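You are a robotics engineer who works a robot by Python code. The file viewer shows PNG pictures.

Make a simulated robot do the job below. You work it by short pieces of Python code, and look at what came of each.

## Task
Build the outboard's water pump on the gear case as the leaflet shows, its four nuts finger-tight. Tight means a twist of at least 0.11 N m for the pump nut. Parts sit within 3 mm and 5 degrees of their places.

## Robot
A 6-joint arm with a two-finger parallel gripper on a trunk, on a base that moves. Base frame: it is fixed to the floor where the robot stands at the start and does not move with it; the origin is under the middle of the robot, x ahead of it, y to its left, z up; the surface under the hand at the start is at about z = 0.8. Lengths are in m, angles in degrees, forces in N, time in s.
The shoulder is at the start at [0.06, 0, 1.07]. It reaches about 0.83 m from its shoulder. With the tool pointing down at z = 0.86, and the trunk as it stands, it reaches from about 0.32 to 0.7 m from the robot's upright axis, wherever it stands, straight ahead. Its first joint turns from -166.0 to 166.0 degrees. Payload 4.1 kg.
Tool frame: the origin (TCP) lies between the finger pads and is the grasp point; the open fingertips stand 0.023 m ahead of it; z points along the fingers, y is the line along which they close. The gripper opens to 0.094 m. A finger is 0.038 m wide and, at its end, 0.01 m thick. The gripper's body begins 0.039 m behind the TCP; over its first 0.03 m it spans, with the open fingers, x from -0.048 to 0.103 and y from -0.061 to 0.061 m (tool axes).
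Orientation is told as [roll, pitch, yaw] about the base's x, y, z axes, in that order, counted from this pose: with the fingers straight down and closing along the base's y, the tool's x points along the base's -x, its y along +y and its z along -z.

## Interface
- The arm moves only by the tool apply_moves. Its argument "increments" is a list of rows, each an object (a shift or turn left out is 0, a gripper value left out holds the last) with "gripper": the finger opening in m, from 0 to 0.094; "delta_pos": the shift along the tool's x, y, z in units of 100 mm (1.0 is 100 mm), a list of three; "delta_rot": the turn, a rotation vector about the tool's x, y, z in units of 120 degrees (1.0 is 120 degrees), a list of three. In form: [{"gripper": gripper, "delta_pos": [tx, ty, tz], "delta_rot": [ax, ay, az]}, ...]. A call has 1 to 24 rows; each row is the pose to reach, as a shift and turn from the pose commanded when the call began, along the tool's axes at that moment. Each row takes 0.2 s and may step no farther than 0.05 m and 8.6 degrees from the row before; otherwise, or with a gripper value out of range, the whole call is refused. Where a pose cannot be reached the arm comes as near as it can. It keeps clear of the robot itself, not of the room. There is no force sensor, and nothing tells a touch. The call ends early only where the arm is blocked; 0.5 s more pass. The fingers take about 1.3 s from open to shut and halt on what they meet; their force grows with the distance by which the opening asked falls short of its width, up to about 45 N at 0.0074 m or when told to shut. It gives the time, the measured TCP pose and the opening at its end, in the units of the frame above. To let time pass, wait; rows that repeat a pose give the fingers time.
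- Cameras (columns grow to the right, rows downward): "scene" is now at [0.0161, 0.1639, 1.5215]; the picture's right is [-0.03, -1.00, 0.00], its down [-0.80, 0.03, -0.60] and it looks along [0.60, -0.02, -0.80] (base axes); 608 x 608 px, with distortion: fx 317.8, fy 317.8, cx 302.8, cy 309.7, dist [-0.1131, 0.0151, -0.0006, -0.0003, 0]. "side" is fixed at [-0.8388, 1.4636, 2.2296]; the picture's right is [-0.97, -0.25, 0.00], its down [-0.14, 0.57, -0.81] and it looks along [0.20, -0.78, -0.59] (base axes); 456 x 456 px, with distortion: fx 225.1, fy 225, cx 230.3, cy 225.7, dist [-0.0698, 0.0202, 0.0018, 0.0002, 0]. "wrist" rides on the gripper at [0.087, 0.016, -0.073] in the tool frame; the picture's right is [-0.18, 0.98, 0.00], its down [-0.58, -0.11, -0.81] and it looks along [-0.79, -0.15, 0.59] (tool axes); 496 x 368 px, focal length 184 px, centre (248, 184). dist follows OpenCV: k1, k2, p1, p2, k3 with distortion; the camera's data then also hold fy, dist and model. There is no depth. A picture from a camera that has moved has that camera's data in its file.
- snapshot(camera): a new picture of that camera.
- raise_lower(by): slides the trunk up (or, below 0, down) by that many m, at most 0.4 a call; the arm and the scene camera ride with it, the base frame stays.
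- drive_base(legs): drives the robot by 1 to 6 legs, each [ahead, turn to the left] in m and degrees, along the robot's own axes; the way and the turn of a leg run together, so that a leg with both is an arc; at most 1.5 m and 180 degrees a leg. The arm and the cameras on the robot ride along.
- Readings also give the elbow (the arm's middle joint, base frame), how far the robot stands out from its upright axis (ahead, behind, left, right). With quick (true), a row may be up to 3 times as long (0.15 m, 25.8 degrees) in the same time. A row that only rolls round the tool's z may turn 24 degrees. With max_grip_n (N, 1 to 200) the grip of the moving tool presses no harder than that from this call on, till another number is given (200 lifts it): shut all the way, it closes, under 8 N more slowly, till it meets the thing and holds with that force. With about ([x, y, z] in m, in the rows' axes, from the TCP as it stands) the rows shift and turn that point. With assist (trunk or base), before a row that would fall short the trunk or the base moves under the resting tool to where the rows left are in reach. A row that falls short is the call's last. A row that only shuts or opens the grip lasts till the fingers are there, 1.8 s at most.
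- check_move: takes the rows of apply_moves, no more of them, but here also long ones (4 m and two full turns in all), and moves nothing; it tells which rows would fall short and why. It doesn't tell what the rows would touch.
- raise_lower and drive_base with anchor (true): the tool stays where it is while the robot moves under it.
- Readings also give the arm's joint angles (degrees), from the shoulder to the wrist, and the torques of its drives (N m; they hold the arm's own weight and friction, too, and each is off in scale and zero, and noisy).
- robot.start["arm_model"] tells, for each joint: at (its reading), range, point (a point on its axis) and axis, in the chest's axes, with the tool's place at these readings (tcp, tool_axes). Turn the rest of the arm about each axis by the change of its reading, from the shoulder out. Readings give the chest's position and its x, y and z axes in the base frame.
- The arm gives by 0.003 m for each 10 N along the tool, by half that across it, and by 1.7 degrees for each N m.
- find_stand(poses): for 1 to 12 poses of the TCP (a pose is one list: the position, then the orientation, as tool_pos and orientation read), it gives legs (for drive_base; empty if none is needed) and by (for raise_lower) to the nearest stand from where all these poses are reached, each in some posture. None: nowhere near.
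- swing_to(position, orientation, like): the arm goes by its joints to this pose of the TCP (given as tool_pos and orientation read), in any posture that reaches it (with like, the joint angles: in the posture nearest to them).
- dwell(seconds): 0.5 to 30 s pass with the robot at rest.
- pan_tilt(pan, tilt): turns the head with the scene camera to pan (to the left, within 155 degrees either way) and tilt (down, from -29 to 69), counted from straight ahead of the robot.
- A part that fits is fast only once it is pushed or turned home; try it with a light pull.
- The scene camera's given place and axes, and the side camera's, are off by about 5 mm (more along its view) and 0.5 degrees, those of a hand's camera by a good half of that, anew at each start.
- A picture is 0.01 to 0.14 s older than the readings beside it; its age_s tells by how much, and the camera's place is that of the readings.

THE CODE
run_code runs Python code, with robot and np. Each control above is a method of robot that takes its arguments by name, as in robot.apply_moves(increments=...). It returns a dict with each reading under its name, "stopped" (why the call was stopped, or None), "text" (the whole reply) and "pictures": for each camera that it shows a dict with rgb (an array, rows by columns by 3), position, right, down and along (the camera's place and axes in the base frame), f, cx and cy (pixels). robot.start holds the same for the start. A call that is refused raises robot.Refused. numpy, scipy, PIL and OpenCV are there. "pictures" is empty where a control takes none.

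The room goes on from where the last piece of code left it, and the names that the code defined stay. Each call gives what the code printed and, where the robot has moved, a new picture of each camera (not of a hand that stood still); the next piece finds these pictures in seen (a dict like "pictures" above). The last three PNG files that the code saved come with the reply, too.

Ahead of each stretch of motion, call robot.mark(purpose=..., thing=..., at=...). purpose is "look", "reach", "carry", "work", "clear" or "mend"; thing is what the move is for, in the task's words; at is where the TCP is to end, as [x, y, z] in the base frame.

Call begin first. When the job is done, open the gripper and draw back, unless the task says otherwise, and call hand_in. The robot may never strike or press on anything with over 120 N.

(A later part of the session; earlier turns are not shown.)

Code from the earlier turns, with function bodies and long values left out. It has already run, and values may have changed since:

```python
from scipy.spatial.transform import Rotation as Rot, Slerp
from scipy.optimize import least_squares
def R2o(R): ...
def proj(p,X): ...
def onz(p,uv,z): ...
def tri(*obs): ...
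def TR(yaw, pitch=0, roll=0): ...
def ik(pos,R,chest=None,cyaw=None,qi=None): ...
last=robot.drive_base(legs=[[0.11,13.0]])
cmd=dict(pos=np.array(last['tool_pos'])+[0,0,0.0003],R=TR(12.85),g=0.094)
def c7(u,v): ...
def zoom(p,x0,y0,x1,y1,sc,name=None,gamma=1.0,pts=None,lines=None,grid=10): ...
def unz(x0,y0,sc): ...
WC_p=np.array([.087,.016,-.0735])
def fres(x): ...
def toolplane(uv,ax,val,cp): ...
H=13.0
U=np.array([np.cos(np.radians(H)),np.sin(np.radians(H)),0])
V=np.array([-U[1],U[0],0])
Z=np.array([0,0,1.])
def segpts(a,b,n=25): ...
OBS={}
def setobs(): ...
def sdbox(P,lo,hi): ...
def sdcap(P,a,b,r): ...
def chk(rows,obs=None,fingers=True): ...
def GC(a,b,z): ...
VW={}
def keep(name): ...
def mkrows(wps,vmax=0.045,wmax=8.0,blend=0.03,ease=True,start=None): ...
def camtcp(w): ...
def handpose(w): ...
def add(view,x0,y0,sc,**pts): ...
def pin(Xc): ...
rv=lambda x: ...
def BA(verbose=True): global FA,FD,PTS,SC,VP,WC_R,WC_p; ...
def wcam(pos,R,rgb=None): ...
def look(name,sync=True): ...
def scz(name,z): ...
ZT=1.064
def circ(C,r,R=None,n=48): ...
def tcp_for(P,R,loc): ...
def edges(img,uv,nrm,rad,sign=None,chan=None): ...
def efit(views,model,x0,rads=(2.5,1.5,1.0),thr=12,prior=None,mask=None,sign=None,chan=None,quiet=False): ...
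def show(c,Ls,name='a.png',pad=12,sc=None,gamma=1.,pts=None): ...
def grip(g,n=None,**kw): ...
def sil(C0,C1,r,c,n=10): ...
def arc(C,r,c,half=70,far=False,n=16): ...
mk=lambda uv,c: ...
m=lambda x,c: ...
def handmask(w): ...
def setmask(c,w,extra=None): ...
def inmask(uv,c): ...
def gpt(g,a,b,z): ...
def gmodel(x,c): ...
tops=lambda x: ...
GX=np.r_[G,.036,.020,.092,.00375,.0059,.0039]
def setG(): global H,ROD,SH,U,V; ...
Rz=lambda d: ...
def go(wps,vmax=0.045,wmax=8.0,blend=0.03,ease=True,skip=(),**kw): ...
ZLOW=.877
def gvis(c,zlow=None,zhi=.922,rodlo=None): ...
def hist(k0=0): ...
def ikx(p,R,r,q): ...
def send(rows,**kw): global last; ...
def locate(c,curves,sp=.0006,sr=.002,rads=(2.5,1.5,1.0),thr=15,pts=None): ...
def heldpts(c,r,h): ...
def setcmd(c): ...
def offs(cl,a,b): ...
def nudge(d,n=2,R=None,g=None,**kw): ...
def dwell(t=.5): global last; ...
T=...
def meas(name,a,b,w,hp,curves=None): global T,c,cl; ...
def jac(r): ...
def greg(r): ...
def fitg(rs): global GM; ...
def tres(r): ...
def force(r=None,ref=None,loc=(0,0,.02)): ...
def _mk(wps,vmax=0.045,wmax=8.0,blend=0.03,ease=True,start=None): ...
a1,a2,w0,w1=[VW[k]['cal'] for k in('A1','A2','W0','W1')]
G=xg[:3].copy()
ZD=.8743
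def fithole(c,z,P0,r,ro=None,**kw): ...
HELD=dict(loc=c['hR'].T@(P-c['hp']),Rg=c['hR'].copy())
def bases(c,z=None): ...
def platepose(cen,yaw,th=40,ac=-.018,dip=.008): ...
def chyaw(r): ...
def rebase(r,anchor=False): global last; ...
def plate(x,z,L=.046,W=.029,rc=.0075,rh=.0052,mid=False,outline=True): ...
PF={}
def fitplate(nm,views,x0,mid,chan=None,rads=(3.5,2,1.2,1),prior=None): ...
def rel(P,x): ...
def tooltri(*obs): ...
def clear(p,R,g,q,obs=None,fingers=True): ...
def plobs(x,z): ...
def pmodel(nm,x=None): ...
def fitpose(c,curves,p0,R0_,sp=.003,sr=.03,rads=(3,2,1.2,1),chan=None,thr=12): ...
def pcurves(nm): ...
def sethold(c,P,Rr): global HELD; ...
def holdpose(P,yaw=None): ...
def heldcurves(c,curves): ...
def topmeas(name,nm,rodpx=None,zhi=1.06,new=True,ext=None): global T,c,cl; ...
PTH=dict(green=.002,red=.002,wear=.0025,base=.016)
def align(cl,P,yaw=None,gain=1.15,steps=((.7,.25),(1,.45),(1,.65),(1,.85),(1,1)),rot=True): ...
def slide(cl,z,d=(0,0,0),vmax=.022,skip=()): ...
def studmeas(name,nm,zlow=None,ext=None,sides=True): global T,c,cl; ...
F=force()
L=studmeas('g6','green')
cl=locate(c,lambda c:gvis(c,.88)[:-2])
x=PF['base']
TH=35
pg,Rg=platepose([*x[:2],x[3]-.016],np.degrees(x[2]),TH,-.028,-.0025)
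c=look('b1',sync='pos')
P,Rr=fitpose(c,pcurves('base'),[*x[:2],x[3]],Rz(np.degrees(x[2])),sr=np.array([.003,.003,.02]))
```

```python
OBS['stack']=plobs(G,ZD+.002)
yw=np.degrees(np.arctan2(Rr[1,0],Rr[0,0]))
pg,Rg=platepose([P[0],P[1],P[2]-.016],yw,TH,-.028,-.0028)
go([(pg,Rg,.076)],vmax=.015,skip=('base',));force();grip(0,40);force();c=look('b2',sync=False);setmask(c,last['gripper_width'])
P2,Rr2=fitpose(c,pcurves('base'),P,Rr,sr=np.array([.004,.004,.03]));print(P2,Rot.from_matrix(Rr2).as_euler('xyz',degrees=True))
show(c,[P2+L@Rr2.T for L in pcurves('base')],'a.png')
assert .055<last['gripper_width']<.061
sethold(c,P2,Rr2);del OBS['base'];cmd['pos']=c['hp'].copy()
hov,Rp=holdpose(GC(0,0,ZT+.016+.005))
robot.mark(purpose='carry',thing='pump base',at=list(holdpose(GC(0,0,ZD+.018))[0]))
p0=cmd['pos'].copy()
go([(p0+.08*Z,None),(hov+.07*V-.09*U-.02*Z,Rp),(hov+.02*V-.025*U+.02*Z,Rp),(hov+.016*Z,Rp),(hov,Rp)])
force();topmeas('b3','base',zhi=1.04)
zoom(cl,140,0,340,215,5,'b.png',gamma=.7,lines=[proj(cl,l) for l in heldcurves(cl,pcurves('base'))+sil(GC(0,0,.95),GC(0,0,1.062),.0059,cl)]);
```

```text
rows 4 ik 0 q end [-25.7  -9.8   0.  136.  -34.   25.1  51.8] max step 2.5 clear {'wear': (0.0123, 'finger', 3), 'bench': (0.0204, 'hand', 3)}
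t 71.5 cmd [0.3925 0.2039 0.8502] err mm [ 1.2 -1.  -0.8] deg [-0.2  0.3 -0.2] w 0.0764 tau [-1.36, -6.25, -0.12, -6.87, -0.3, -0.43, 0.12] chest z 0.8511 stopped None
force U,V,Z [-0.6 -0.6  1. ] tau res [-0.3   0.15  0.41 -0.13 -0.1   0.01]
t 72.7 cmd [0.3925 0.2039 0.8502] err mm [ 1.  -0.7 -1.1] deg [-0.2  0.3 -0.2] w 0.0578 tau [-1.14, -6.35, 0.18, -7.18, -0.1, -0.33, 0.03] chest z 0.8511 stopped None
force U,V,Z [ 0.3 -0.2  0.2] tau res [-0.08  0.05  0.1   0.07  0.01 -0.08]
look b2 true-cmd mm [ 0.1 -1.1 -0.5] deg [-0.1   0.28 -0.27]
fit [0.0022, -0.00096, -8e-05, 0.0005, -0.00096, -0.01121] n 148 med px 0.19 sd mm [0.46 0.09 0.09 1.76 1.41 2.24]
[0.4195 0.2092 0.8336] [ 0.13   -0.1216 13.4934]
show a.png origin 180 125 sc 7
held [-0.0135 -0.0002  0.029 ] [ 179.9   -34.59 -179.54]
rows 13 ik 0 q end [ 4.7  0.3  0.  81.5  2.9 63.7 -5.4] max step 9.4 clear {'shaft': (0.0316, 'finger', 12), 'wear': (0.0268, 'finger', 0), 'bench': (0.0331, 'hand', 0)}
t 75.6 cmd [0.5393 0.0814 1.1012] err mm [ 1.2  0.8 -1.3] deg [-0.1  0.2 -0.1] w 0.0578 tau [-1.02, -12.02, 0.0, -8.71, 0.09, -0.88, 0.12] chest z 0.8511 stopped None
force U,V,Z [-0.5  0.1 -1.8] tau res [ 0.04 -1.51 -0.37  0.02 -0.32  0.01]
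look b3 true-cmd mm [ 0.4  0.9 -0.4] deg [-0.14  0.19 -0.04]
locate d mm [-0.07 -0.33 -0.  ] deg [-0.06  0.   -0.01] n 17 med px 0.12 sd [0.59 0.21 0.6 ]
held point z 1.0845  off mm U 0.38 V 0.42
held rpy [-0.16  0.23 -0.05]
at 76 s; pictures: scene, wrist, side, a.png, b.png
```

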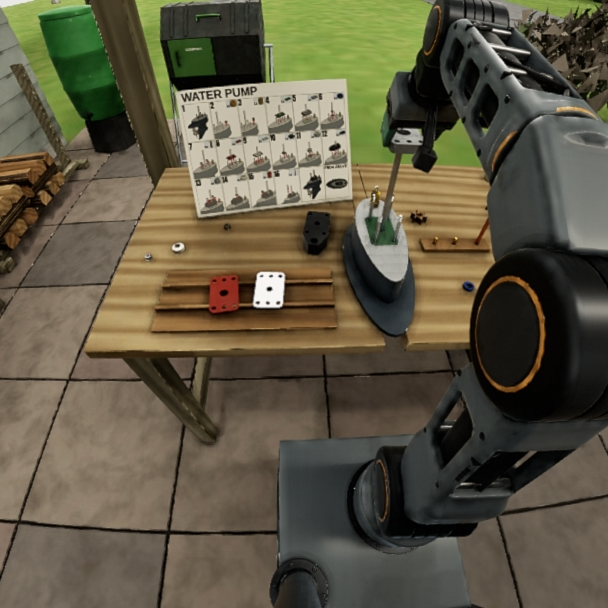

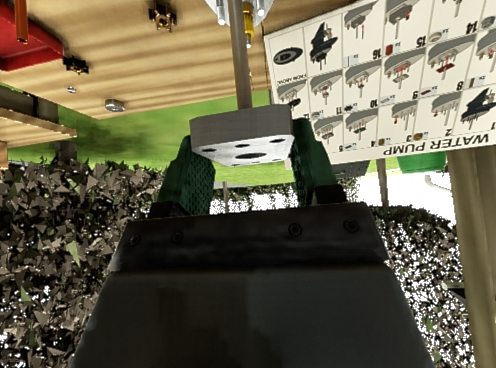

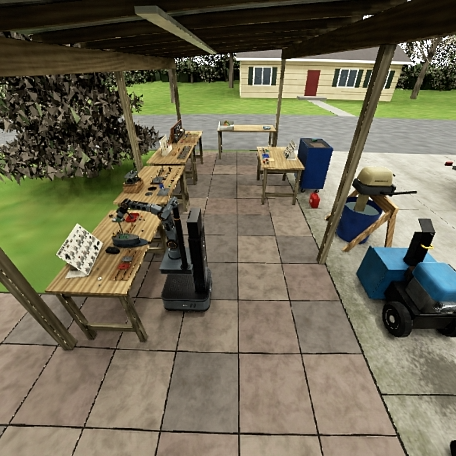

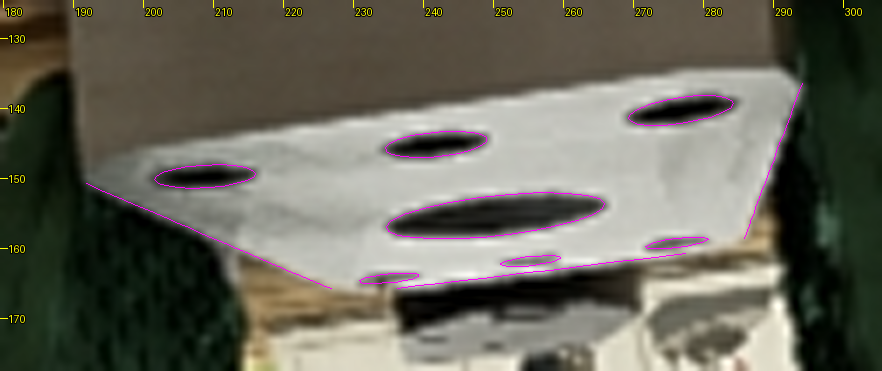

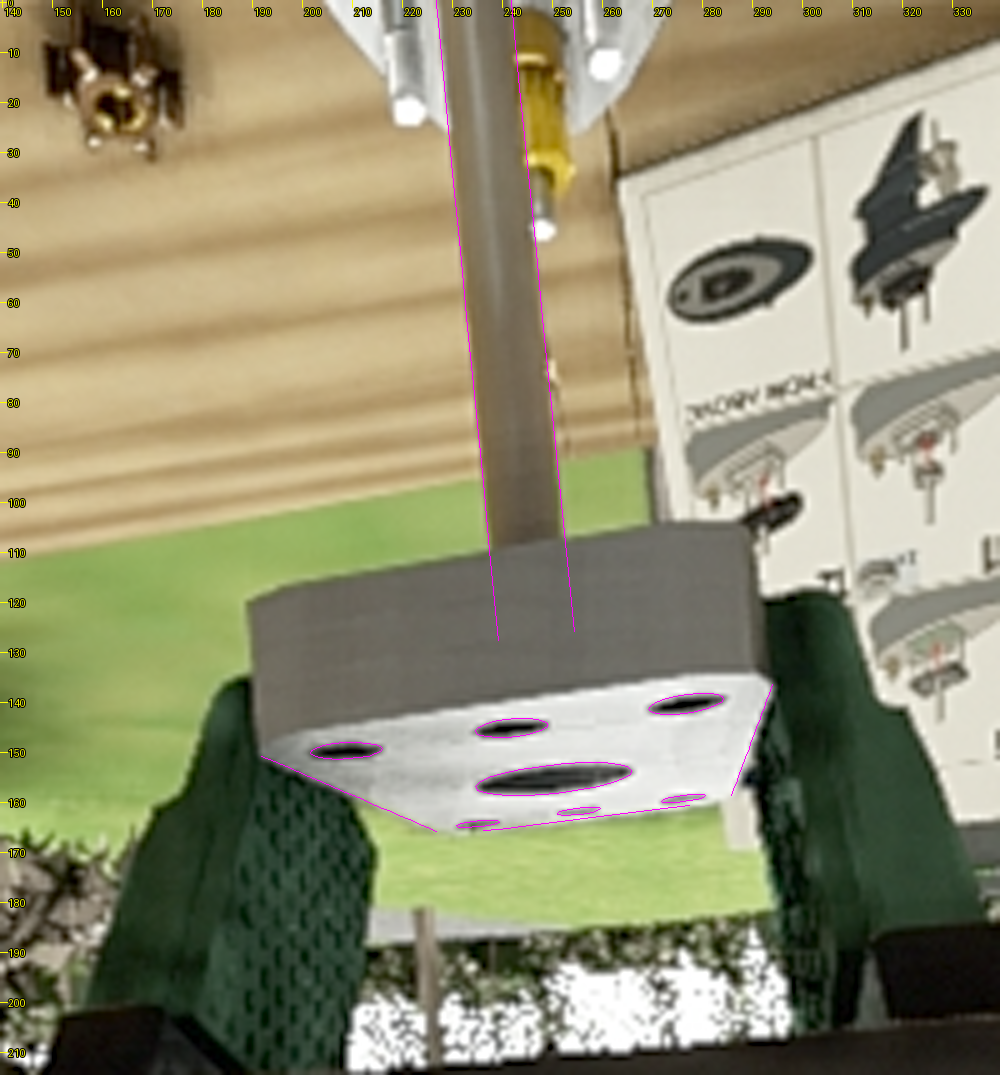

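```python
def refit(c,nm,sel=None,chan=None,sr=.01,w=None):
    cc=dict(c);cc['mask']=np.zeros((368,496),np.uint8)
    x=PF[nm];cv=plate([0,0,0],0,*x[4:],mid=nm!='green');cv=cv if sel is None else [cv[i] for i in sel]
    P=c['hp']+c['hR']@HELD['loc'];Rr=c['hR']@HELD['Rrel']
    P2,R2=fitpose(cc,cv,P,Rr,sr=sr,rads=(1.5,1,1),chan=chan);print('   shift UVZ',((P2-P)@np.array([U,V,Z]).T*1000).round(2),'rot',Rot.from_matrix(R2@Rr.T).as_rotvec(degrees=True).round(2));return P2,R2
for cc in (VW['b2']['cal'],c):
    refit(cc,'base',[0,1,2,3,4,5,6]);refit(cc,'base',[0,3,4,6,10]);refit(cc,'base',[0,1,2,3,4,5,6,9,10])
print(PF['base'])
cb=VW['b1']['cal'];xx=efit([cb],lambda x,c:plate(x,x[3],x[4],x[5],x[6],x[7],True),np.r_[P[:2],np.radians(14.1),P[2],PF['base'][4:]],mask=inmask)
cl2=locate(dict(cl),lambda c:sil(GC(0,0,.93),GC(0,0,1.04),GX[7],c,14),pts=[(GC(.092,0,.9244),(248.3,45.3)),(GC(.036,-.02,.9388),(221.3,21.8)),(GC(.036,.02,.9388),(260.5,12.3))]);offs(cl2,0,0)
```

```text
fit [-0.00082, -9e-05, 9e-05, 0.00082, 0.00325, 0.00204] n 130 med px 0.15 sd mm [0.46 0.1  0.09 1.89 1.31 2.62]
   shift UVZ [-0.82  0.09  0.09] rot [0.05 0.19 0.12]
fit [-0.00116, -8e-05, 0.00012, 0.00086, 0.00436, 0.00387] n 102 med px 0.15 sd mm [0.43 0.13 0.1  2.07 1.97 4.42]
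   shift UVZ [-1.15  0.18  0.12] rot [0.05 0.25 0.22]
fit [-0.00085, -0.00014, 0.00017, 0.00083, 0.00098, 0.00052] n 152 med px 0.19 sd mm [0.46 0.1  0.1  1.81 1.37 2.79]
   shift UVZ [-0.86  0.05  0.17] rot [0.05 0.06 0.03]
fit [-0.00042, -6e-05, -0.0, 6e-05, 0.00414, -5e-05] n 132 med px 0.17 sd mm [0.45 0.1  0.09 1.89 1.3  2.81]
   shift UVZ [-0.42  0.03 -0.  ] rot [ 0.    0.24 -0.  ]
fit [-0.00074, -5e-05, 5e-05, -0.00074, 0.00391, 0.00156] n 102 med px 0.17 sd mm [0.45 0.13 0.11 2.18 2.2  4.43]
   shift UVZ [-0.73  0.12  0.05] rot [-0.04  0.22  0.09]
fit [-0.00049, -6e-05, 3e-05, -0.00016, 0.00291, 0.00031] n 158 med px 0.18 sd mm [0.47 0.1  0.1  1.75 1.2  2.8 ]
   shift UVZ [-0.49  0.04  0.03] rot [-0.01  0.17  0.02]
[0.4174 0.2107 0.2453 0.8331 0.0472 0.0292 0.0121 0.0042]
fit [0.41699, 0.21009, 0.24606, 0.83377, 0.04715, 0.02908, 0.01208, 0.00428] n 227 med px 0.1 sd mm [0.2  0.04 1.09 0.09 0.11 0.07 0.09 0.04]
locate d mm [-0.43  0.1  -0.18] deg [-0.08 -0.01 -0.09] n 18 med px 0.05 sd [0.46 0.19 0.45]
held point z 1.0843  off mm U -0.01 V 0.54
at 76 s; pictures: none, as the robot has not moved
```

```python
HELD['loc']=HELD['loc']+cl.get('hR').T@(-.001*U);cl=cl2
align(cl,GC(0,0,ZT+.016-.010),gain=.8,rot=False);F=force()
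if F[2]<2 and np.linalg.norm(F[:2])<4:
    go([(cmd['pos']+(.939+.016+.006-(ZT+.006))*Z,None)],vmax=.022);force()
ZLOW=.8795;L=studmeas('b4','base')
zoom(cl,140,0,340,215,5,'a.png',gamma=.7,lines=[proj(cl,l) for l in heldcurves(cl,pcurves('base'))+L]);
```

```text
t 76.8 cmd [0.5401 0.0818 1.0863] err mm [ 0.1 -0.8  1. ] deg [-0.1  0.2 -0.1] w 0.0578 tau [-0.83, -11.04, 0.04, -8.81, 0.14, -0.77, 0.07] chest z 0.8511 stopped None
force U,V,Z [-0.4  0.1 -1.2] tau res [ 0.23 -0.7  -0.44  0.07 -0.21 -0.04]
rows 9 ik 0 q end [  4.6  -1.    0.  104.1   3.8  42.5  -6.9] max step 4.2 clear {'shaft': (0.0073, 'lug', 4), 'studs': (0.01, 'finger', 8)}
t 78.9 cmd [0.5401 0.0818 0.9773] err mm [1.8 0.3 1.5] deg [-0.1  0.2 -0.1] w 0.0578 tau [-1.1, -11.23, -0.02, -8.99, 0.07, -0.87, 0.09] chest z 0.8511 stopped None
force U,V,Z [-0.5  0.  -1.9] tau res [-0.04 -1.18 -0.73  0.   -0.32 -0.02]
look b4 true-cmd mm [ 0.7 -0.1  0.9] deg [-0.14  0.23 -0.1 ]
locate d mm [-0.21 -0.13  1.33] deg [-0.11 -0.01 -0.03] n 100 med px 0.21 sd [0.26 0.12 0.28]
held point z 0.9632  off mm U 0.22 V -0.25
held rpy [-0.19  0.27 -0.13]
at 79 s; pictures: scene, wrist, side, a.png
```

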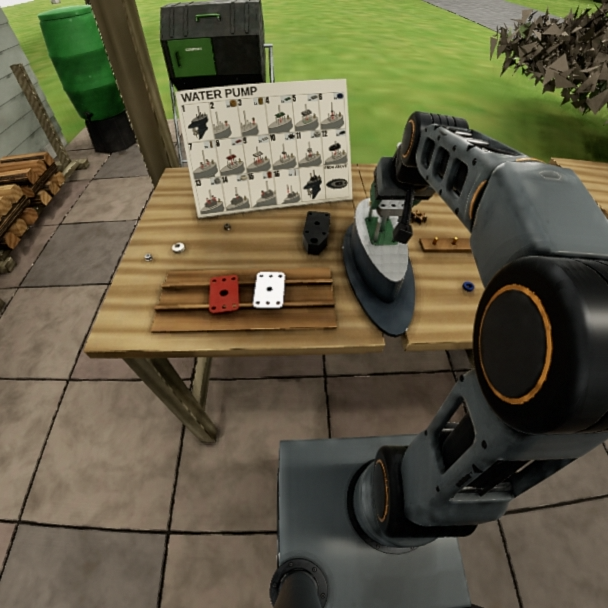

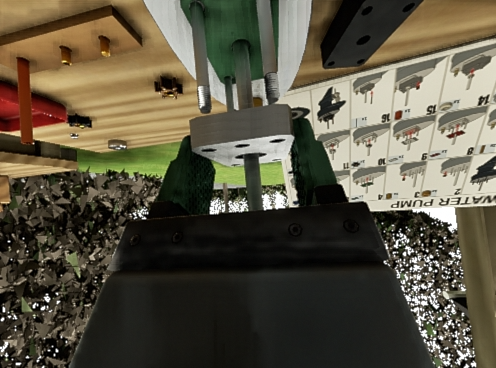

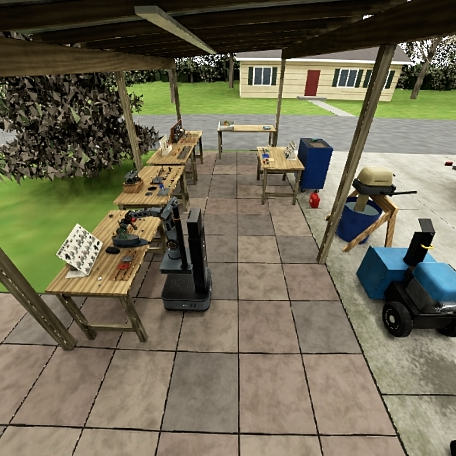

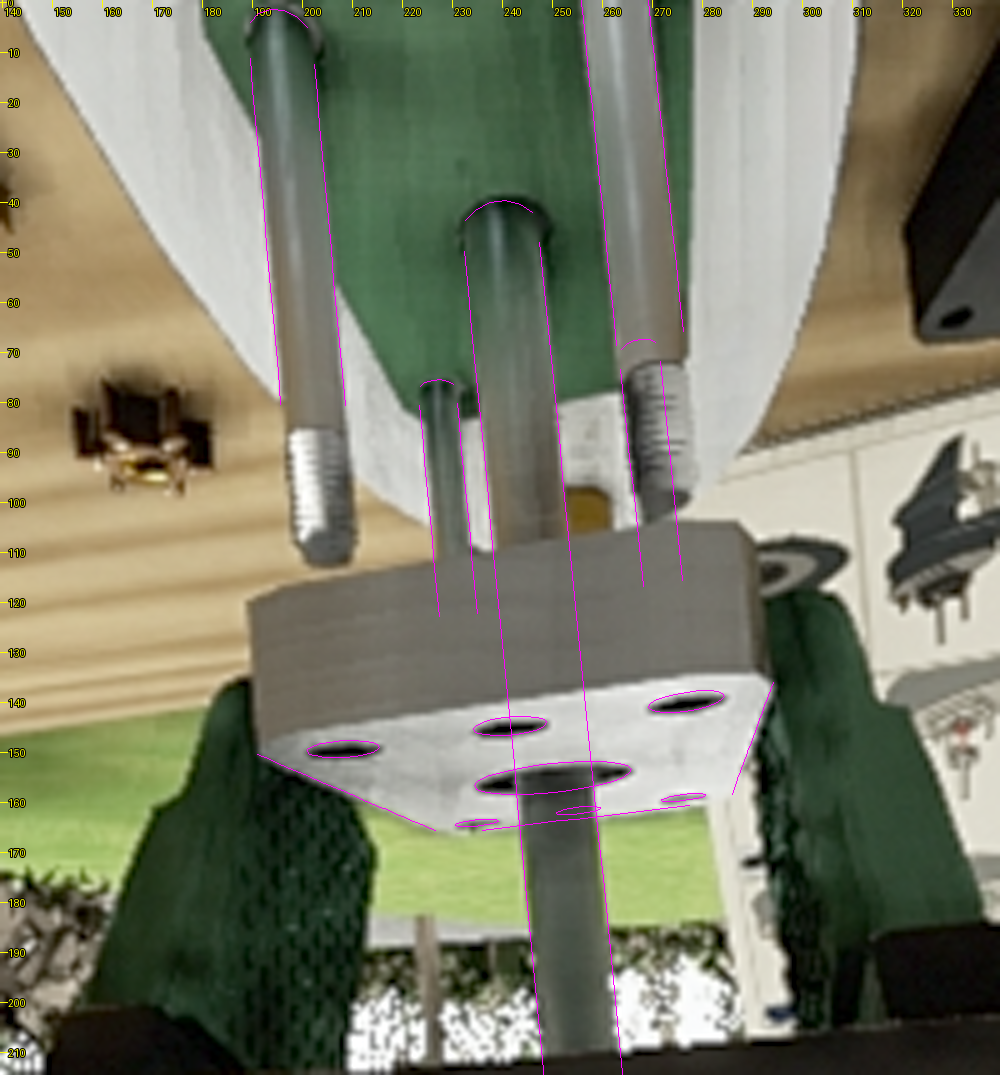

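```python
cmd['pos']=cl['hp']-.001*Z
nudge(-.014*Z+.0001*V,n=5);F=force()
if F[2]<2.5 and np.linalg.norm(F[:2])<5:
    go([(cmd['pos']-(.9482-.8955)*Z,None)],vmax=.014,skip=('stack',));F=force()
    if F[2]<2.5:
        nudge(-.0045*Z,n=3);F=force()
L=studmeas('b5','base')
zoom(cl,140,60,340,215,5,'a.png',gamma=.7,lines=[proj(cl,l) for l in heldcurves(cl,pcurves('base'))+L]);
```

```text
t 80.4 cmd [0.5406 0.0817 0.9645] err mm [-0.2  0.3 -1. ] deg [-0.1  0.2 -0.2] w 0.0578 tau [-0.76, -10.85, -0.15, -8.92, 0.12, -0.94, 0.05] chest z 0.8511 stopped None
force U,V,Z [-1.3  0.4 -1.4] tau res [ 0.3  -0.77 -0.72  0.05 -0.39 -0.06]
rows 8 ik 0 q end [  4.7   1.7   0.  112.4   5.   31.5  -8.3] max step 2.3 clear {'shaft': (0.0069, 'lug', 0), 'studs': (0.0048, 'finger', 1), 'deck': (0.0078, 'finger', 7)}
t 82.1 cmd [0.5406 0.0817 0.9118] err mm [ 0.5  0.9 -1.1] deg [-0.1  0.2 -0.2] w 0.0578 tau [-1.17, -11.5, 0.03, -8.91, -0.02, -0.84, 0.16] chest z 0.8511 stopped None
force U,V,Z [-0.3  0.1 -2.1] tau res [-0.11 -1.01 -1.   -0.09 -0.29  0.05]
t 83.2 cmd [0.5406 0.0817 0.9073] err mm [ 0.6 -0.4  0.7] deg [ 0.1 -0.1 -0.1] w 0.0578 tau [-0.29, -9.65, -0.07, -7.04, -0.17, -0.48, 0.07] chest z 0.8512 stopped None
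force U,V,Z [-0.5  1.8  2.1] tau res [ 0.77  0.82  0.85 -0.24  0.07 -0.04]
look b5 true-cmd mm [ 0.8 -0.5  1.6] deg [ 0.12 -0.12 -0.05]
locate d mm [-0.8   0.11  0.  ] deg [-0.   -0.   -0.07] n 45 med px 0.22 sd [0.43 0.1  0.6 ]
held point z 0.8928  off mm U 0.22 V -0.43
held rpy [ 0.09 -0.14 -0.12]
at 83 s; pictures: scene, wrist, side, a.png
```

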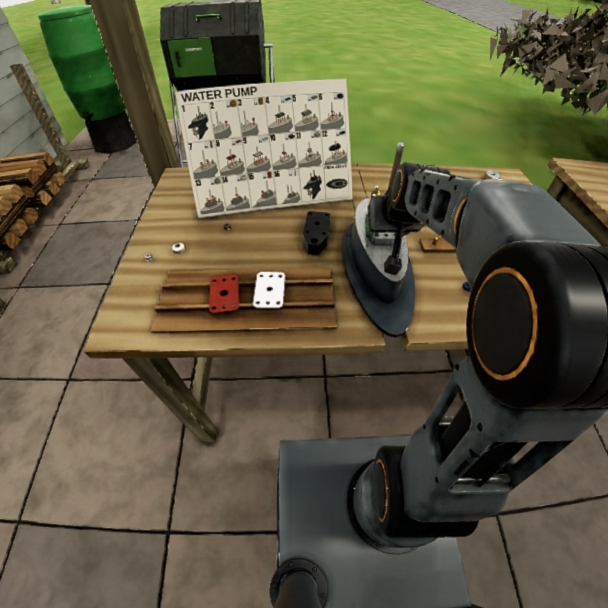

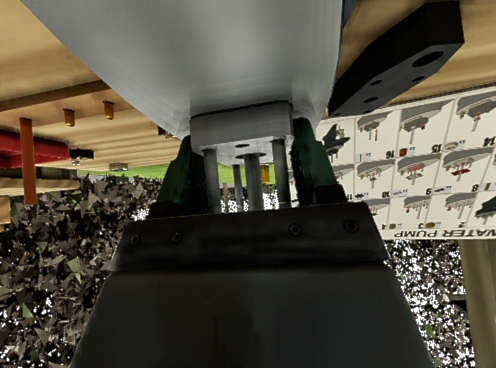

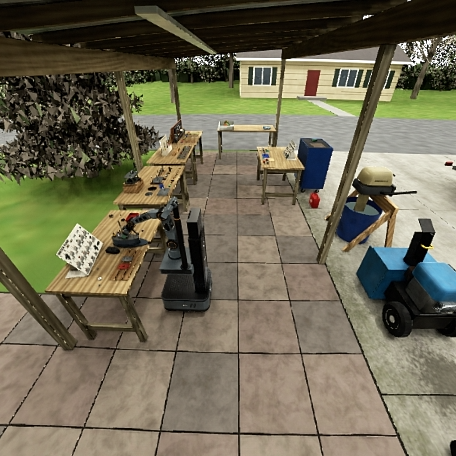

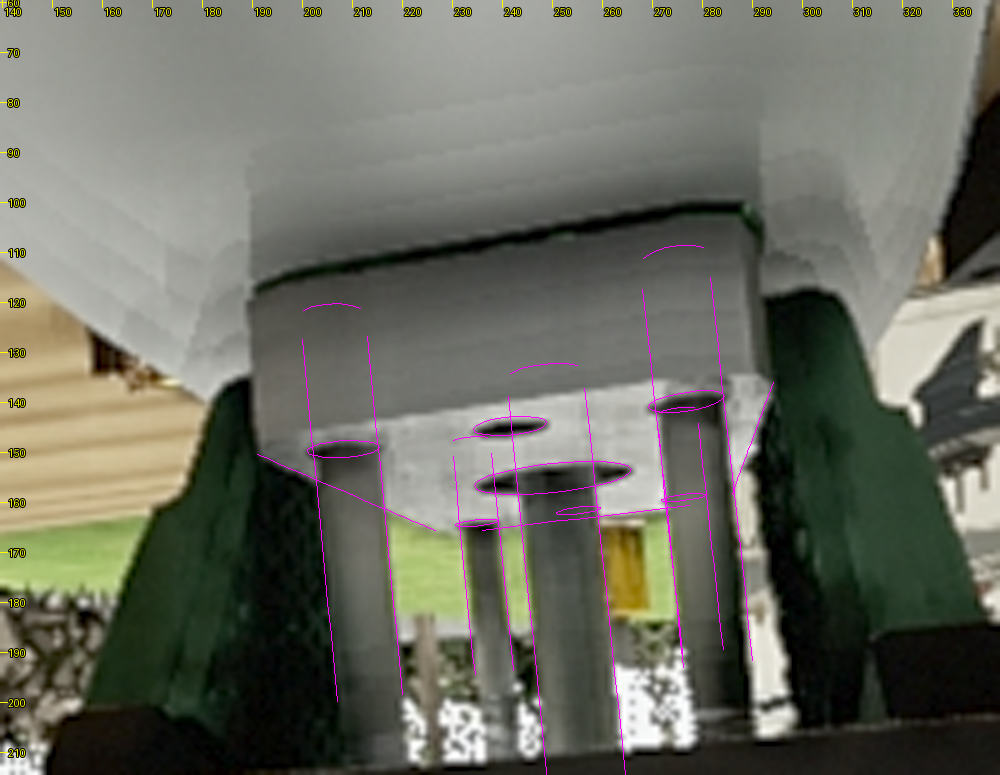

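```python
ZB=.8925
FCU=np.array([-.019,0,.023])
def uppose(P,head,th=60,fwd=0.0):
    """lowest finger corner at P (+fwd along the heading), fingers pointing toward 'head', camera on top"""
    R=TR(head-180,-th);return np.array(P)+fwd*Rz(head)@[1,0,0]-R@FCU,R
OBS['stack']=plobs(G,ZB)
OBS['tray']=(np.array([[x,y,.825] for x in np.linspace(.67,.79,10) for y in np.linspace(-.39,-.22,12)]),0)
OBS['dowels']=(np.vstack([segpts([*PTS[k][:2],.81],PTS[k],5) for k in('d1t','d2t')]),.004)
OBS['grom']=(segpts([.6576,-.3514,.8],[.6576,-.3514,.823],4),.009)
for nm,P,heads in[('blue1',[.5085,-.122,.8015],(60,80,103)),('blue2',[.6506,-.3036,.8015],(10,25,40,60)),('top',GC(0,0,1.075),(103,)),('mid',GC(0,0,.98),(103,)),('low',GC(0,0,.894),(103,))]:
    for hd_ in heads:
        p,R=uppose(P,hd_);q,e=ik(p,R,qi=[20,20,0,90,60,60,100]);print(nm,hd_,q,e,{k:v for k,v in clear(p,R,.023,q).items() if v[0]<.03})
print('finger outer',[toolplane(uv,0,.0185,WC_p).round(4) for uv in[(340,114.5),(351.5,134),(359.5,136.5),(383,179)]],[toolplane(uv,0,.0185,WC_p).round(4) for uv in[(158,142),(148.5,162),(142.5,165.5),(124,203)]])
a3=VW['A3']['cal'];d1=PTS['d1t'];print(efit([a3],lambda x,c:sil([x[0],x[1],.812],[x[0],x[1],.823],x[2],c),[d1[0],d1[1],.004],prior=[.0005,.0005,1]))
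```

```text
blue1 60 [ 50.8  25.5   0.  106.7  62.3  75.7  49.2] 0.0 {'bench': (0.0015, 'hand')}
blue1 80 [48.7 33.9  0.  92.9 51.2 90.2 46.1] 0.0 {'bench': (0.0015, 'hand')}
blue1 103 [ 44.6  42.9   0.   77.1  39.8 106.1  39.8] 0.0 {'bench': (0.0015, 'hand')}
blue2 10 [52.4 40.   0.  82.2 79.4 42.1 73.7] 0.0 {'tray': (0.0034, 'finger'), 'grom': (0.0136, 'finger'), 'bench': (0.0015, 'hand')}
blue2 25 [54.8 46.8  0.  70.1 69.9 58.  75.1] 0.0 {'tray': (0.0001, 'finger'), 'grom': (0.0108, 'finger'), 'bench': (0.0015, 'hand')}
blue2 40 [55.8 56.5  0.  52.6 63.  74.7 76.5] 0.0 {'tray': (-0.002, 'finger'), 'grom': (0.0056, 'finger'), 'bench': (0.0015, 'hand')}
blue2 60 [55.7 77.6  0.  12.8 59.4 99.4 83.2] 15.2 {'tray': (-0.0001, 'finger'), 'grom': (-0.0055, 'finger'), 'bench': (0.0015, 'hand')}
top 103 [ 21.5  34.9   0.   43.1  62.3 114.5  89.9] 0.0 {'shaft': (0.0104, 'finger')}
mid 103 [ 21.5  31.    0.   65.8  56.4 104.9  72.8] 0.0 {'shaft': (0.006, 'finger')}
low 103 [21.5 33.3  0.  76.8 54.3 97.3 61.7] 0.0 {'shaft': (0.006, 'finger'), 'studs': (0.0054, 'finger'), 'deck': (0.0197, 'finger'), 'stack': (0.0015, 'finger')}
finger outer [array([0.0185, 0.0559, 0.02  ]), array([0.0185, 0.0567, 0.0031]), array([0.0185, 0.0596, 0.0005]), array([ 0.0185,  0.0599, -0.0258])] [array([ 0.0185, -0.0561,  0.021 ]), array([ 0.0185, -0.0568,  0.0034]), array([ 0.0185, -0.0599,  0.0011]), array([ 0.0185, -0.0608, -0.0243])]
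fit [0.6285, -0.05241, 0.0039] n 18 med px 0.03 sd mm [0.51 0.26 0.04]
[ 0.6285 -0.0524  0.0039]
at 83 s; pictures: none, as the robot has not moved
```

```python
tr=[onz(SC,unz(410,230,8)(*uv),z) for uv,z in[((580,700),.828),((948,682),.828),((835,472),.828),((505,477),.828)]];print(np.array(tr),tri((w1,(12.3,125.8)),(SC,unz(410,230,8)(950,682))))
OBS['tray']=(np.vstack([segpts(tr[i],tr[(i+1)%4],25) for i in range(4)]),.002)
robot.mark(purpose='clear',thing='pump base',at=list(cmd['pos']-.04*U+.055*Z))
cmd['pos']=cl['hp'].copy();grip(.074)
B1=np.array([.5085,-.122,.8048]);pg,Rg=uppose([B1[0],B1[1],.801],85,60,-.001)
robot.mark(purpose='reach',thing='blue seal',at=list(pg))
p0=cmd['pos'].copy()
go([(p0-.045*U+.06*Z,None,.074),(np.array([.465,-.03,.96]),TR(-35,-5),.045),(pg+.07*Z,TR(-85,-50),.045),(pg+.022*Z,Rg,.045)]);c=look('s1',sync='pos');force()
show(c,[circ(B1,.0115),circ(B1,.0065)],'a.png',pad=25);
```

```text
[[ 0.6779 -0.2353  0.828 ]
 [ 0.713  -0.3802  0.828 ]
 [ 0.8113 -0.3589  0.828 ]
 [ 0.7812 -0.2228  0.828 ]] (array([ 0.713 , -0.3813,  0.827 ]), array([0.0008, 0.0008]))
t 83.9 cmd [0.5406 0.0813 0.9089] err mm [ 0.3  0.3 -2.6] deg [ 0.1 -0.1 -0.1] w 0.0737 tau [-1.31, -10.99, 0.02, -7.79, 0.0, -0.67, 0.15] chest z 0.8511 stopped None
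rows 24 ik 0 q end [48.1 34.   0.  88.4 48.8 95.7 47.1] max step 6.4 clear {'shaft': (0.0148, 'lug', 0), 'studs': (0.0126, 'finger', 0), 'deck': (0.0153, 'finger', 0), 'stack': (0.007, 'finger', 0), 'bench': (0.023, 'hand', 23)}
t 88.9 cmd [ 0.5075 -0.1334  0.851 ] err mm [ 0.2 -0.4 -1.2] deg [-0.2  0.2 -0.1] w 0.0448 tau [-1.36, -17.46, 0.05, -6.93, 0.79, 0.83, 0.11] chest z 0.8511 stopped None
look s1 true-cmd mm [-0.3 -1.1 -0.3] deg [-0.21  0.24 -0.08]
force U,V,Z [-0.  -0.7 -1.3] tau res [-0.29  0.14 -0.39  0.19  0.26  0.  ]
show a.png origin 217 129 sc 11
at 89 s; pictures: scene, wrist, side, a.png
```

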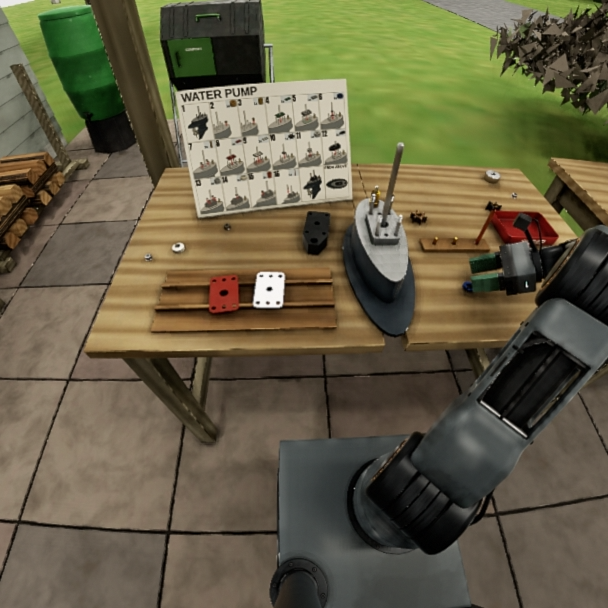

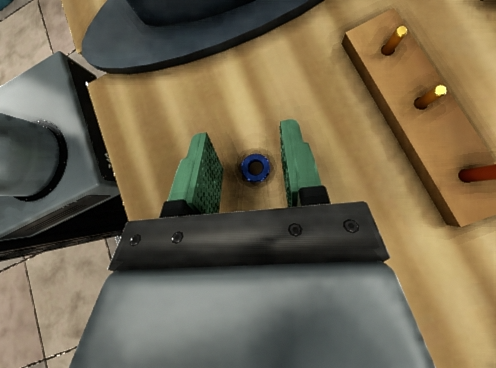

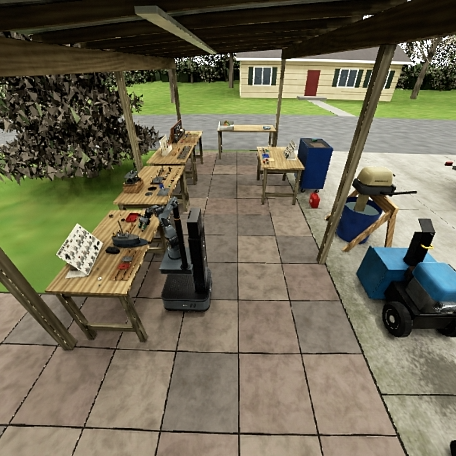

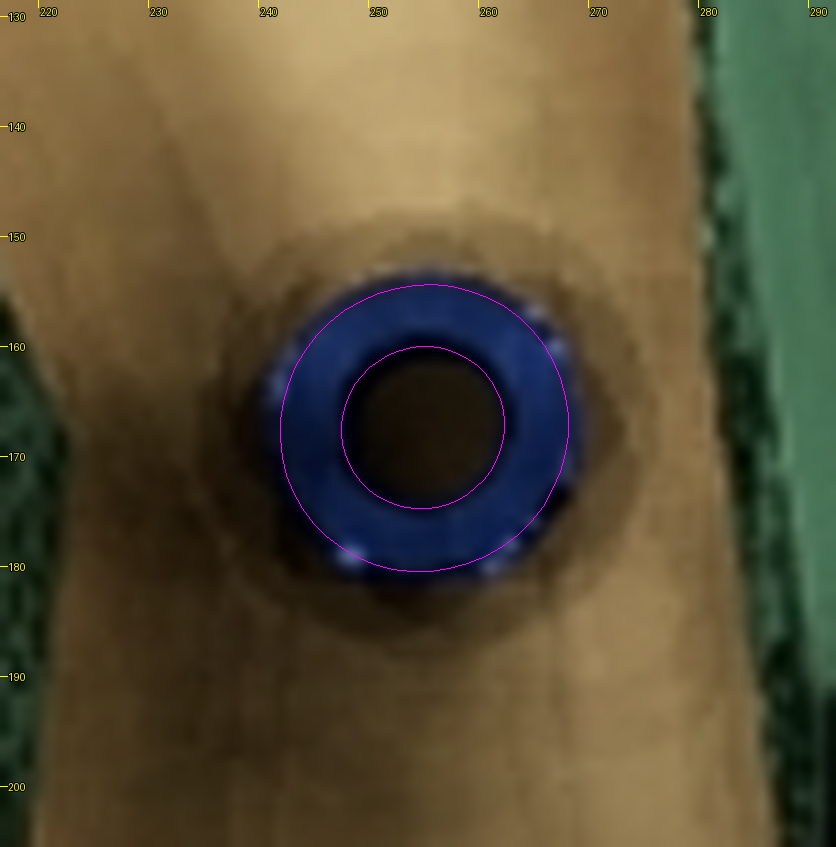

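```python
s1=c
x=efit([s1,w1,VW['bush3']['cal']],lambda x,c:[circ(x[:3],x[3]),circ(x[:3],x[4])],[*B1,.0125,.007],chan=[-1,0,1])
P,rr=fithole(c,.805,B1,.007,.0125,chan=[-1,0,1])
pg,Rg=uppose([P[0],P[1],.8014],85,60,.001)
go([(pg,Rg,.037)],vmax=.014);force();grip(0,15);force();c=look('s2',sync=False)
P2,rr=fithole(c,.805,P,.007,.0125,chan=[-1,0,1]);show(c,[circ(P2,rr[0]),circ(P2,rr[1])],'a.png',pad=20,gamma=.7)
print('finger corner z',(c['hp']+c['hR']@FCU)[2])
c3=VW['bush3']['cal'];show(c3,[circ(x[:3],x[3]),circ(x[:3],x[4]),arc(np.r_[x[:2],.8],x[3],c3)],'b.png');
```

```text
fit [0.50868, -0.12186, 0.80532, 0.01225, 0.00647] n 237 med px 0.23 sd mm [0.06 0.06 0.12 0.05 0.06]
fit [0.50858, -0.12176, 0.00662, 0.01223] n 95 med px 0.17 sd mm [0.06 0.06 0.05 0.07]
rows 4 ik 0 q end [47.9 35.7  0.  89.7 48.7 93.6 45. ] max step 1.1 clear {'bench': (0.0014, 'hand', 3)}
t 90.2 cmd [ 0.5078 -0.1311  0.8294] err mm [-0.4  0.2 -1.1] deg [-0.1  0.2  0. ] w 0.0365 tau [-1.18, -17.66, 0.02, -6.25, 0.77, 0.74, 0.09] chest z 0.8511 stopped None
force U,V,Z [-0.1 -0.5 -0.8] tau res [-0.11  0.16  0.13  0.19  0.15 -0.02]
t 91.7 cmd [ 0.5078 -0.1311  0.8294] err mm [-0.4  0.1 -1.5] deg [-0.2  0.2  0. ] w 0.0237 tau [-0.98, -17.4, 0.02, -6.31, 0.76, 0.79, 0.07] chest z 0.8511 stopped None
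force U,V,Z [ 0.2 -0.2 -1. ] tau res [ 0.09  0.44  0.07  0.18  0.2  -0.04]
look s2 true-cmd mm [-0.3 -0.1 -0.8] deg [-0.17  0.21  0.03]
fit [0.5072, -0.12116, 0.00715, 0.01264] n 37 med px 0.15 sd mm [0.18 0.11 0.14 0.17]
show a.png origin 213 129 sc 12
finger corner z 0.8005354761251643
show b.png origin 150 138 sc 14
at 92 s; pictures: scene, wrist, side, a.png, b.png
```

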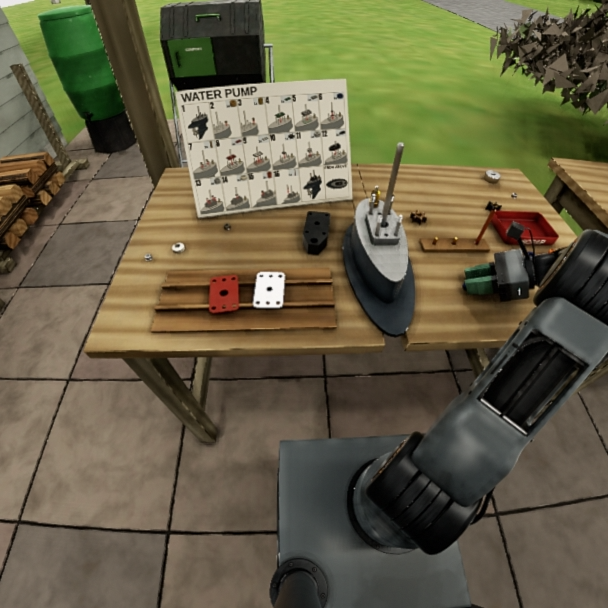

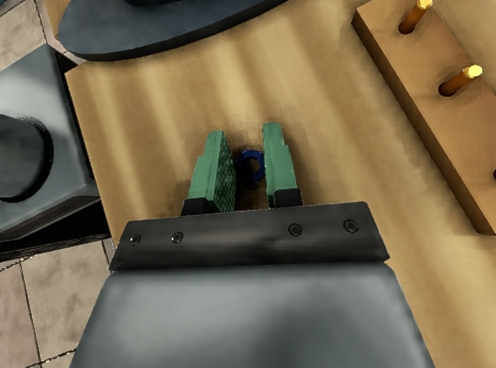

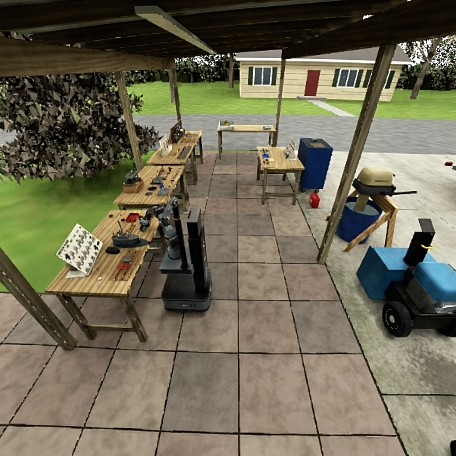

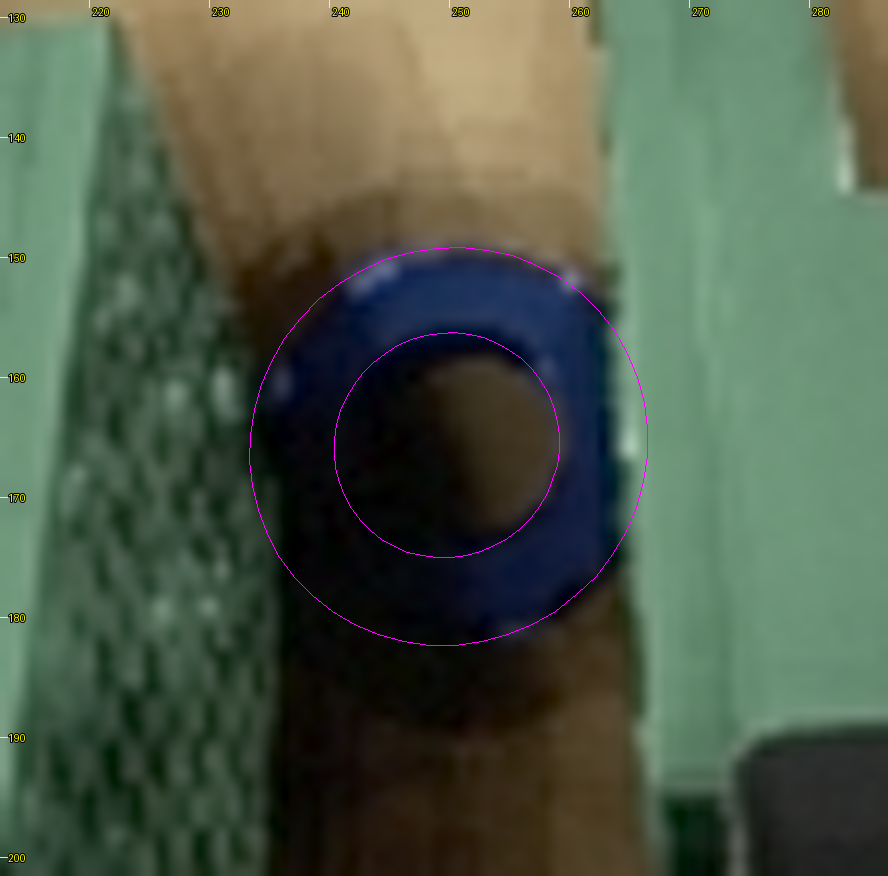

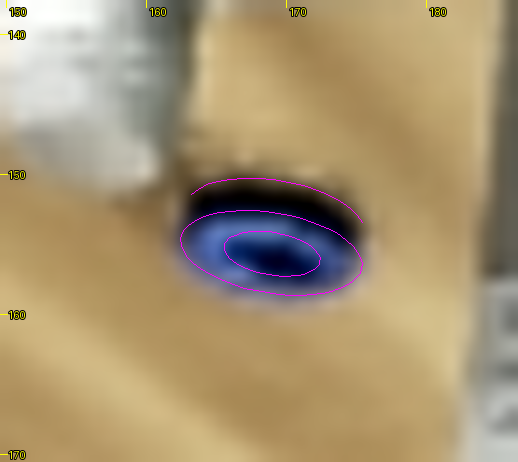

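```python
def ringhold(c,P):
    global HELD
    loc=c['hR'].T@(P-c['hp']);print('ring in hand',loc);loc[1]=0
    HELD=dict(loc=loc,Rrel=c['hR'].T@Rz(np.degrees(np.arctan2(c['hR'][1,1],c['hR'][0,1]))+90))
ringhold(c,np.r_[P2[:2],.8055]);cmd['pos']=c['hp'].copy()
print(R2o(holdpose([0,0,0],85)[1]),R2o(cmd['R']))
hov,Rp=holdpose(GC(0,0,ZT+.006+.006),85)
robot.mark(purpose='carry',thing='blue seal',at=list(holdpose(GC(0,0,ZB+.006),98)[0]))
p0=cmd['pos'].copy()
go([(p0+.08*Z,None),(hov-.08*V-.02*U+.008*Z,Rp),(hov+.01*Z,Rp),(hov,Rp)]);force()
c=look('s3',sync=False);T=offs(c,0,0)
zoom(c,170,90,330,215,7,'a.png',gamma=.8,lines=[proj(c,l) for l in [circ(T,.0122),circ(T,.0068),(circ(GC(0,0,ZT),.004))]+plate(G,ZB,*PF['base'][4:],mid=True)]);
```

```text
ring in hand [-0.0149 -0.001   0.0202]
[ -0.3913  59.8093 -95.3382] [  0.  60. -95.]
rows 14 ik 0 q end [22.7 21.3  0.  64.7 60.  96.2 91.1] max step 7.0 clear {'shaft': (0.0083, 'finger', 13), 'bench': (0.013, 'hand', 0)}
t 95.0 cmd [0.5655 0.0774 1.099 ] err mm [ 1.   2.4 -1.3] deg [ 0.1 -0.   0. ] w 0.0237 tau [-1.3, -16.46, 0.03, -7.36, 1.07, -0.05, 0.05] chest z 0.8511 stopped None
force U,V,Z [-0.5 -0.6 -0.8] tau res [-0.23 -0.77  0.38  0.26 -0.07 -0.06]
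look s3 true-cmd mm [ 1.   1.3 -0.9] deg [0.02 0.02 0.04]
held point z 1.0751  off mm U 1.23 V 1.10
at 95 s; pictures: scene, wrist, side, a.png
```

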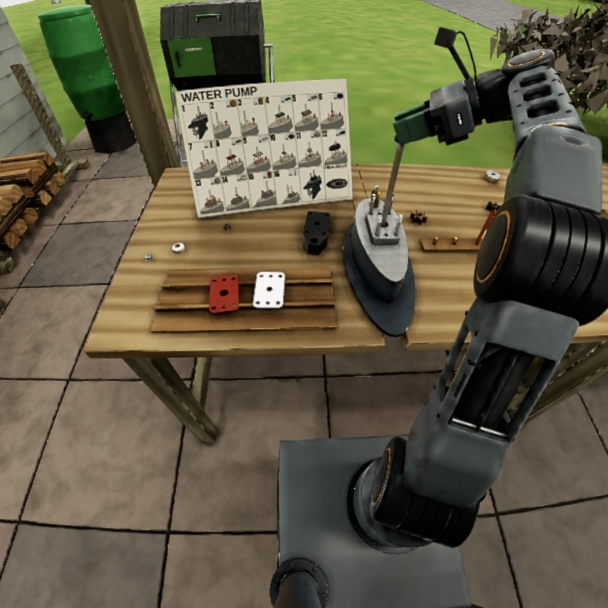

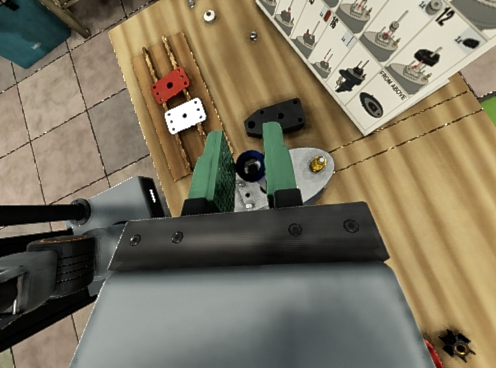

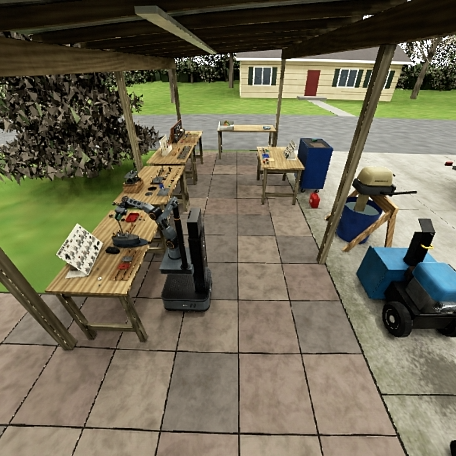

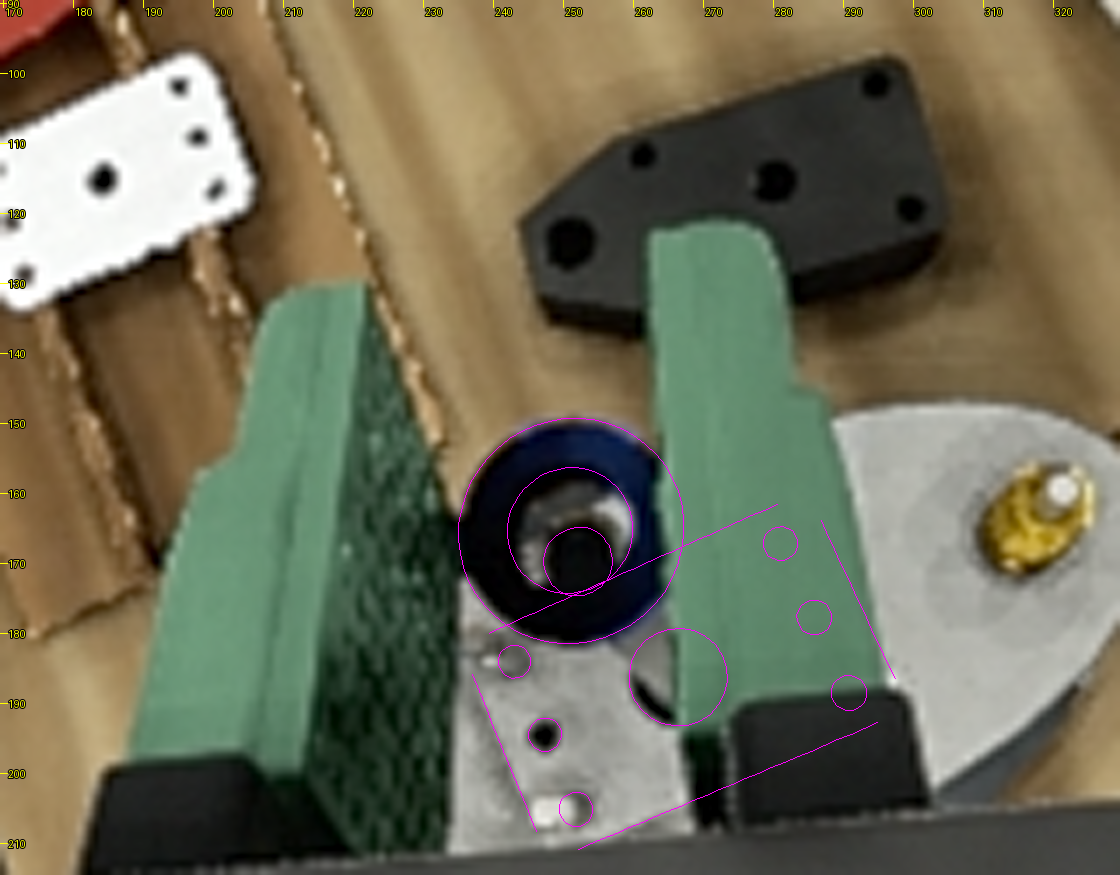

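```python
def locpts(c,pts,sp=.0007,sr=.002):
    p0,R0_=c['hp'],c['hR'];cam=lambda x:wcam(p0+x[:3],rv(x[3:])@R0_,c['rgb'])
    r=least_squares(lambda y:np.r_[(np.atleast_2d(proj(cam(y),[a for a,b in pts]))-[b for a,b in pts]).ravel()/.3,y[:3]/sp,y[3:]/sr],np.zeros(6),x_scale=1e-3)
    print('locpts d mm',(r.x[:3]*1000).round(2),'deg',np.degrees(r.x[3:]).round(2),'res px',(r.fun[:-6]*.3).round(1));return cam(r.x)
f=unz(170,90,7)
cl=locpts(c,[(GC(0,0,ZT),f(576,553)),(GC(-.036,0,ZB),f(544,734)),(GC(.092,0,.9244),f(1063,490))]);offs(cl,0,0)
align(cl,GC(0,0,ZT-.007),gain=1.0,rot=False);F=force()
c=look('s4',sync=False);T=offs(c,0,0)
zoom(c,215,130,285,200,10,'a.png',gamma=.6,lines=[proj(c,l) for l in [circ(T,.0122),(circ(GC(0,0,ZT),.004))]]);
```

```text
locpts d mm [ 0.05 -0.82 -0.17] deg [ 0.05 -0.03 -0.01] res px [ 0.   0.3 -0.  -0.2  0.1 -0. ]
held point z 1.0750  off mm U 1.12 V 0.31
t 96.2 cmd [0.5655 0.0774 1.08  ] err mm [-0.6  0.9  0.9] deg [-0.1  0.   0. ] w 0.0237 tau [-1.42, -14.97, -0.19, -7.42, 1.08, -0.03, 0.06] chest z 0.8511 stopped None
force U,V,Z [-1.  -1.  -0.2] tau res [-0.35  0.6   0.32  0.27 -0.09 -0.05]
look s4 true-cmd mm [-0.1  0.3  1.2] deg [-0.09 -0.01  0.01]
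held point z 1.0582  off mm U -0.07 V 0.26
at 96 s; pictures: scene, wrist, side, a.png
```

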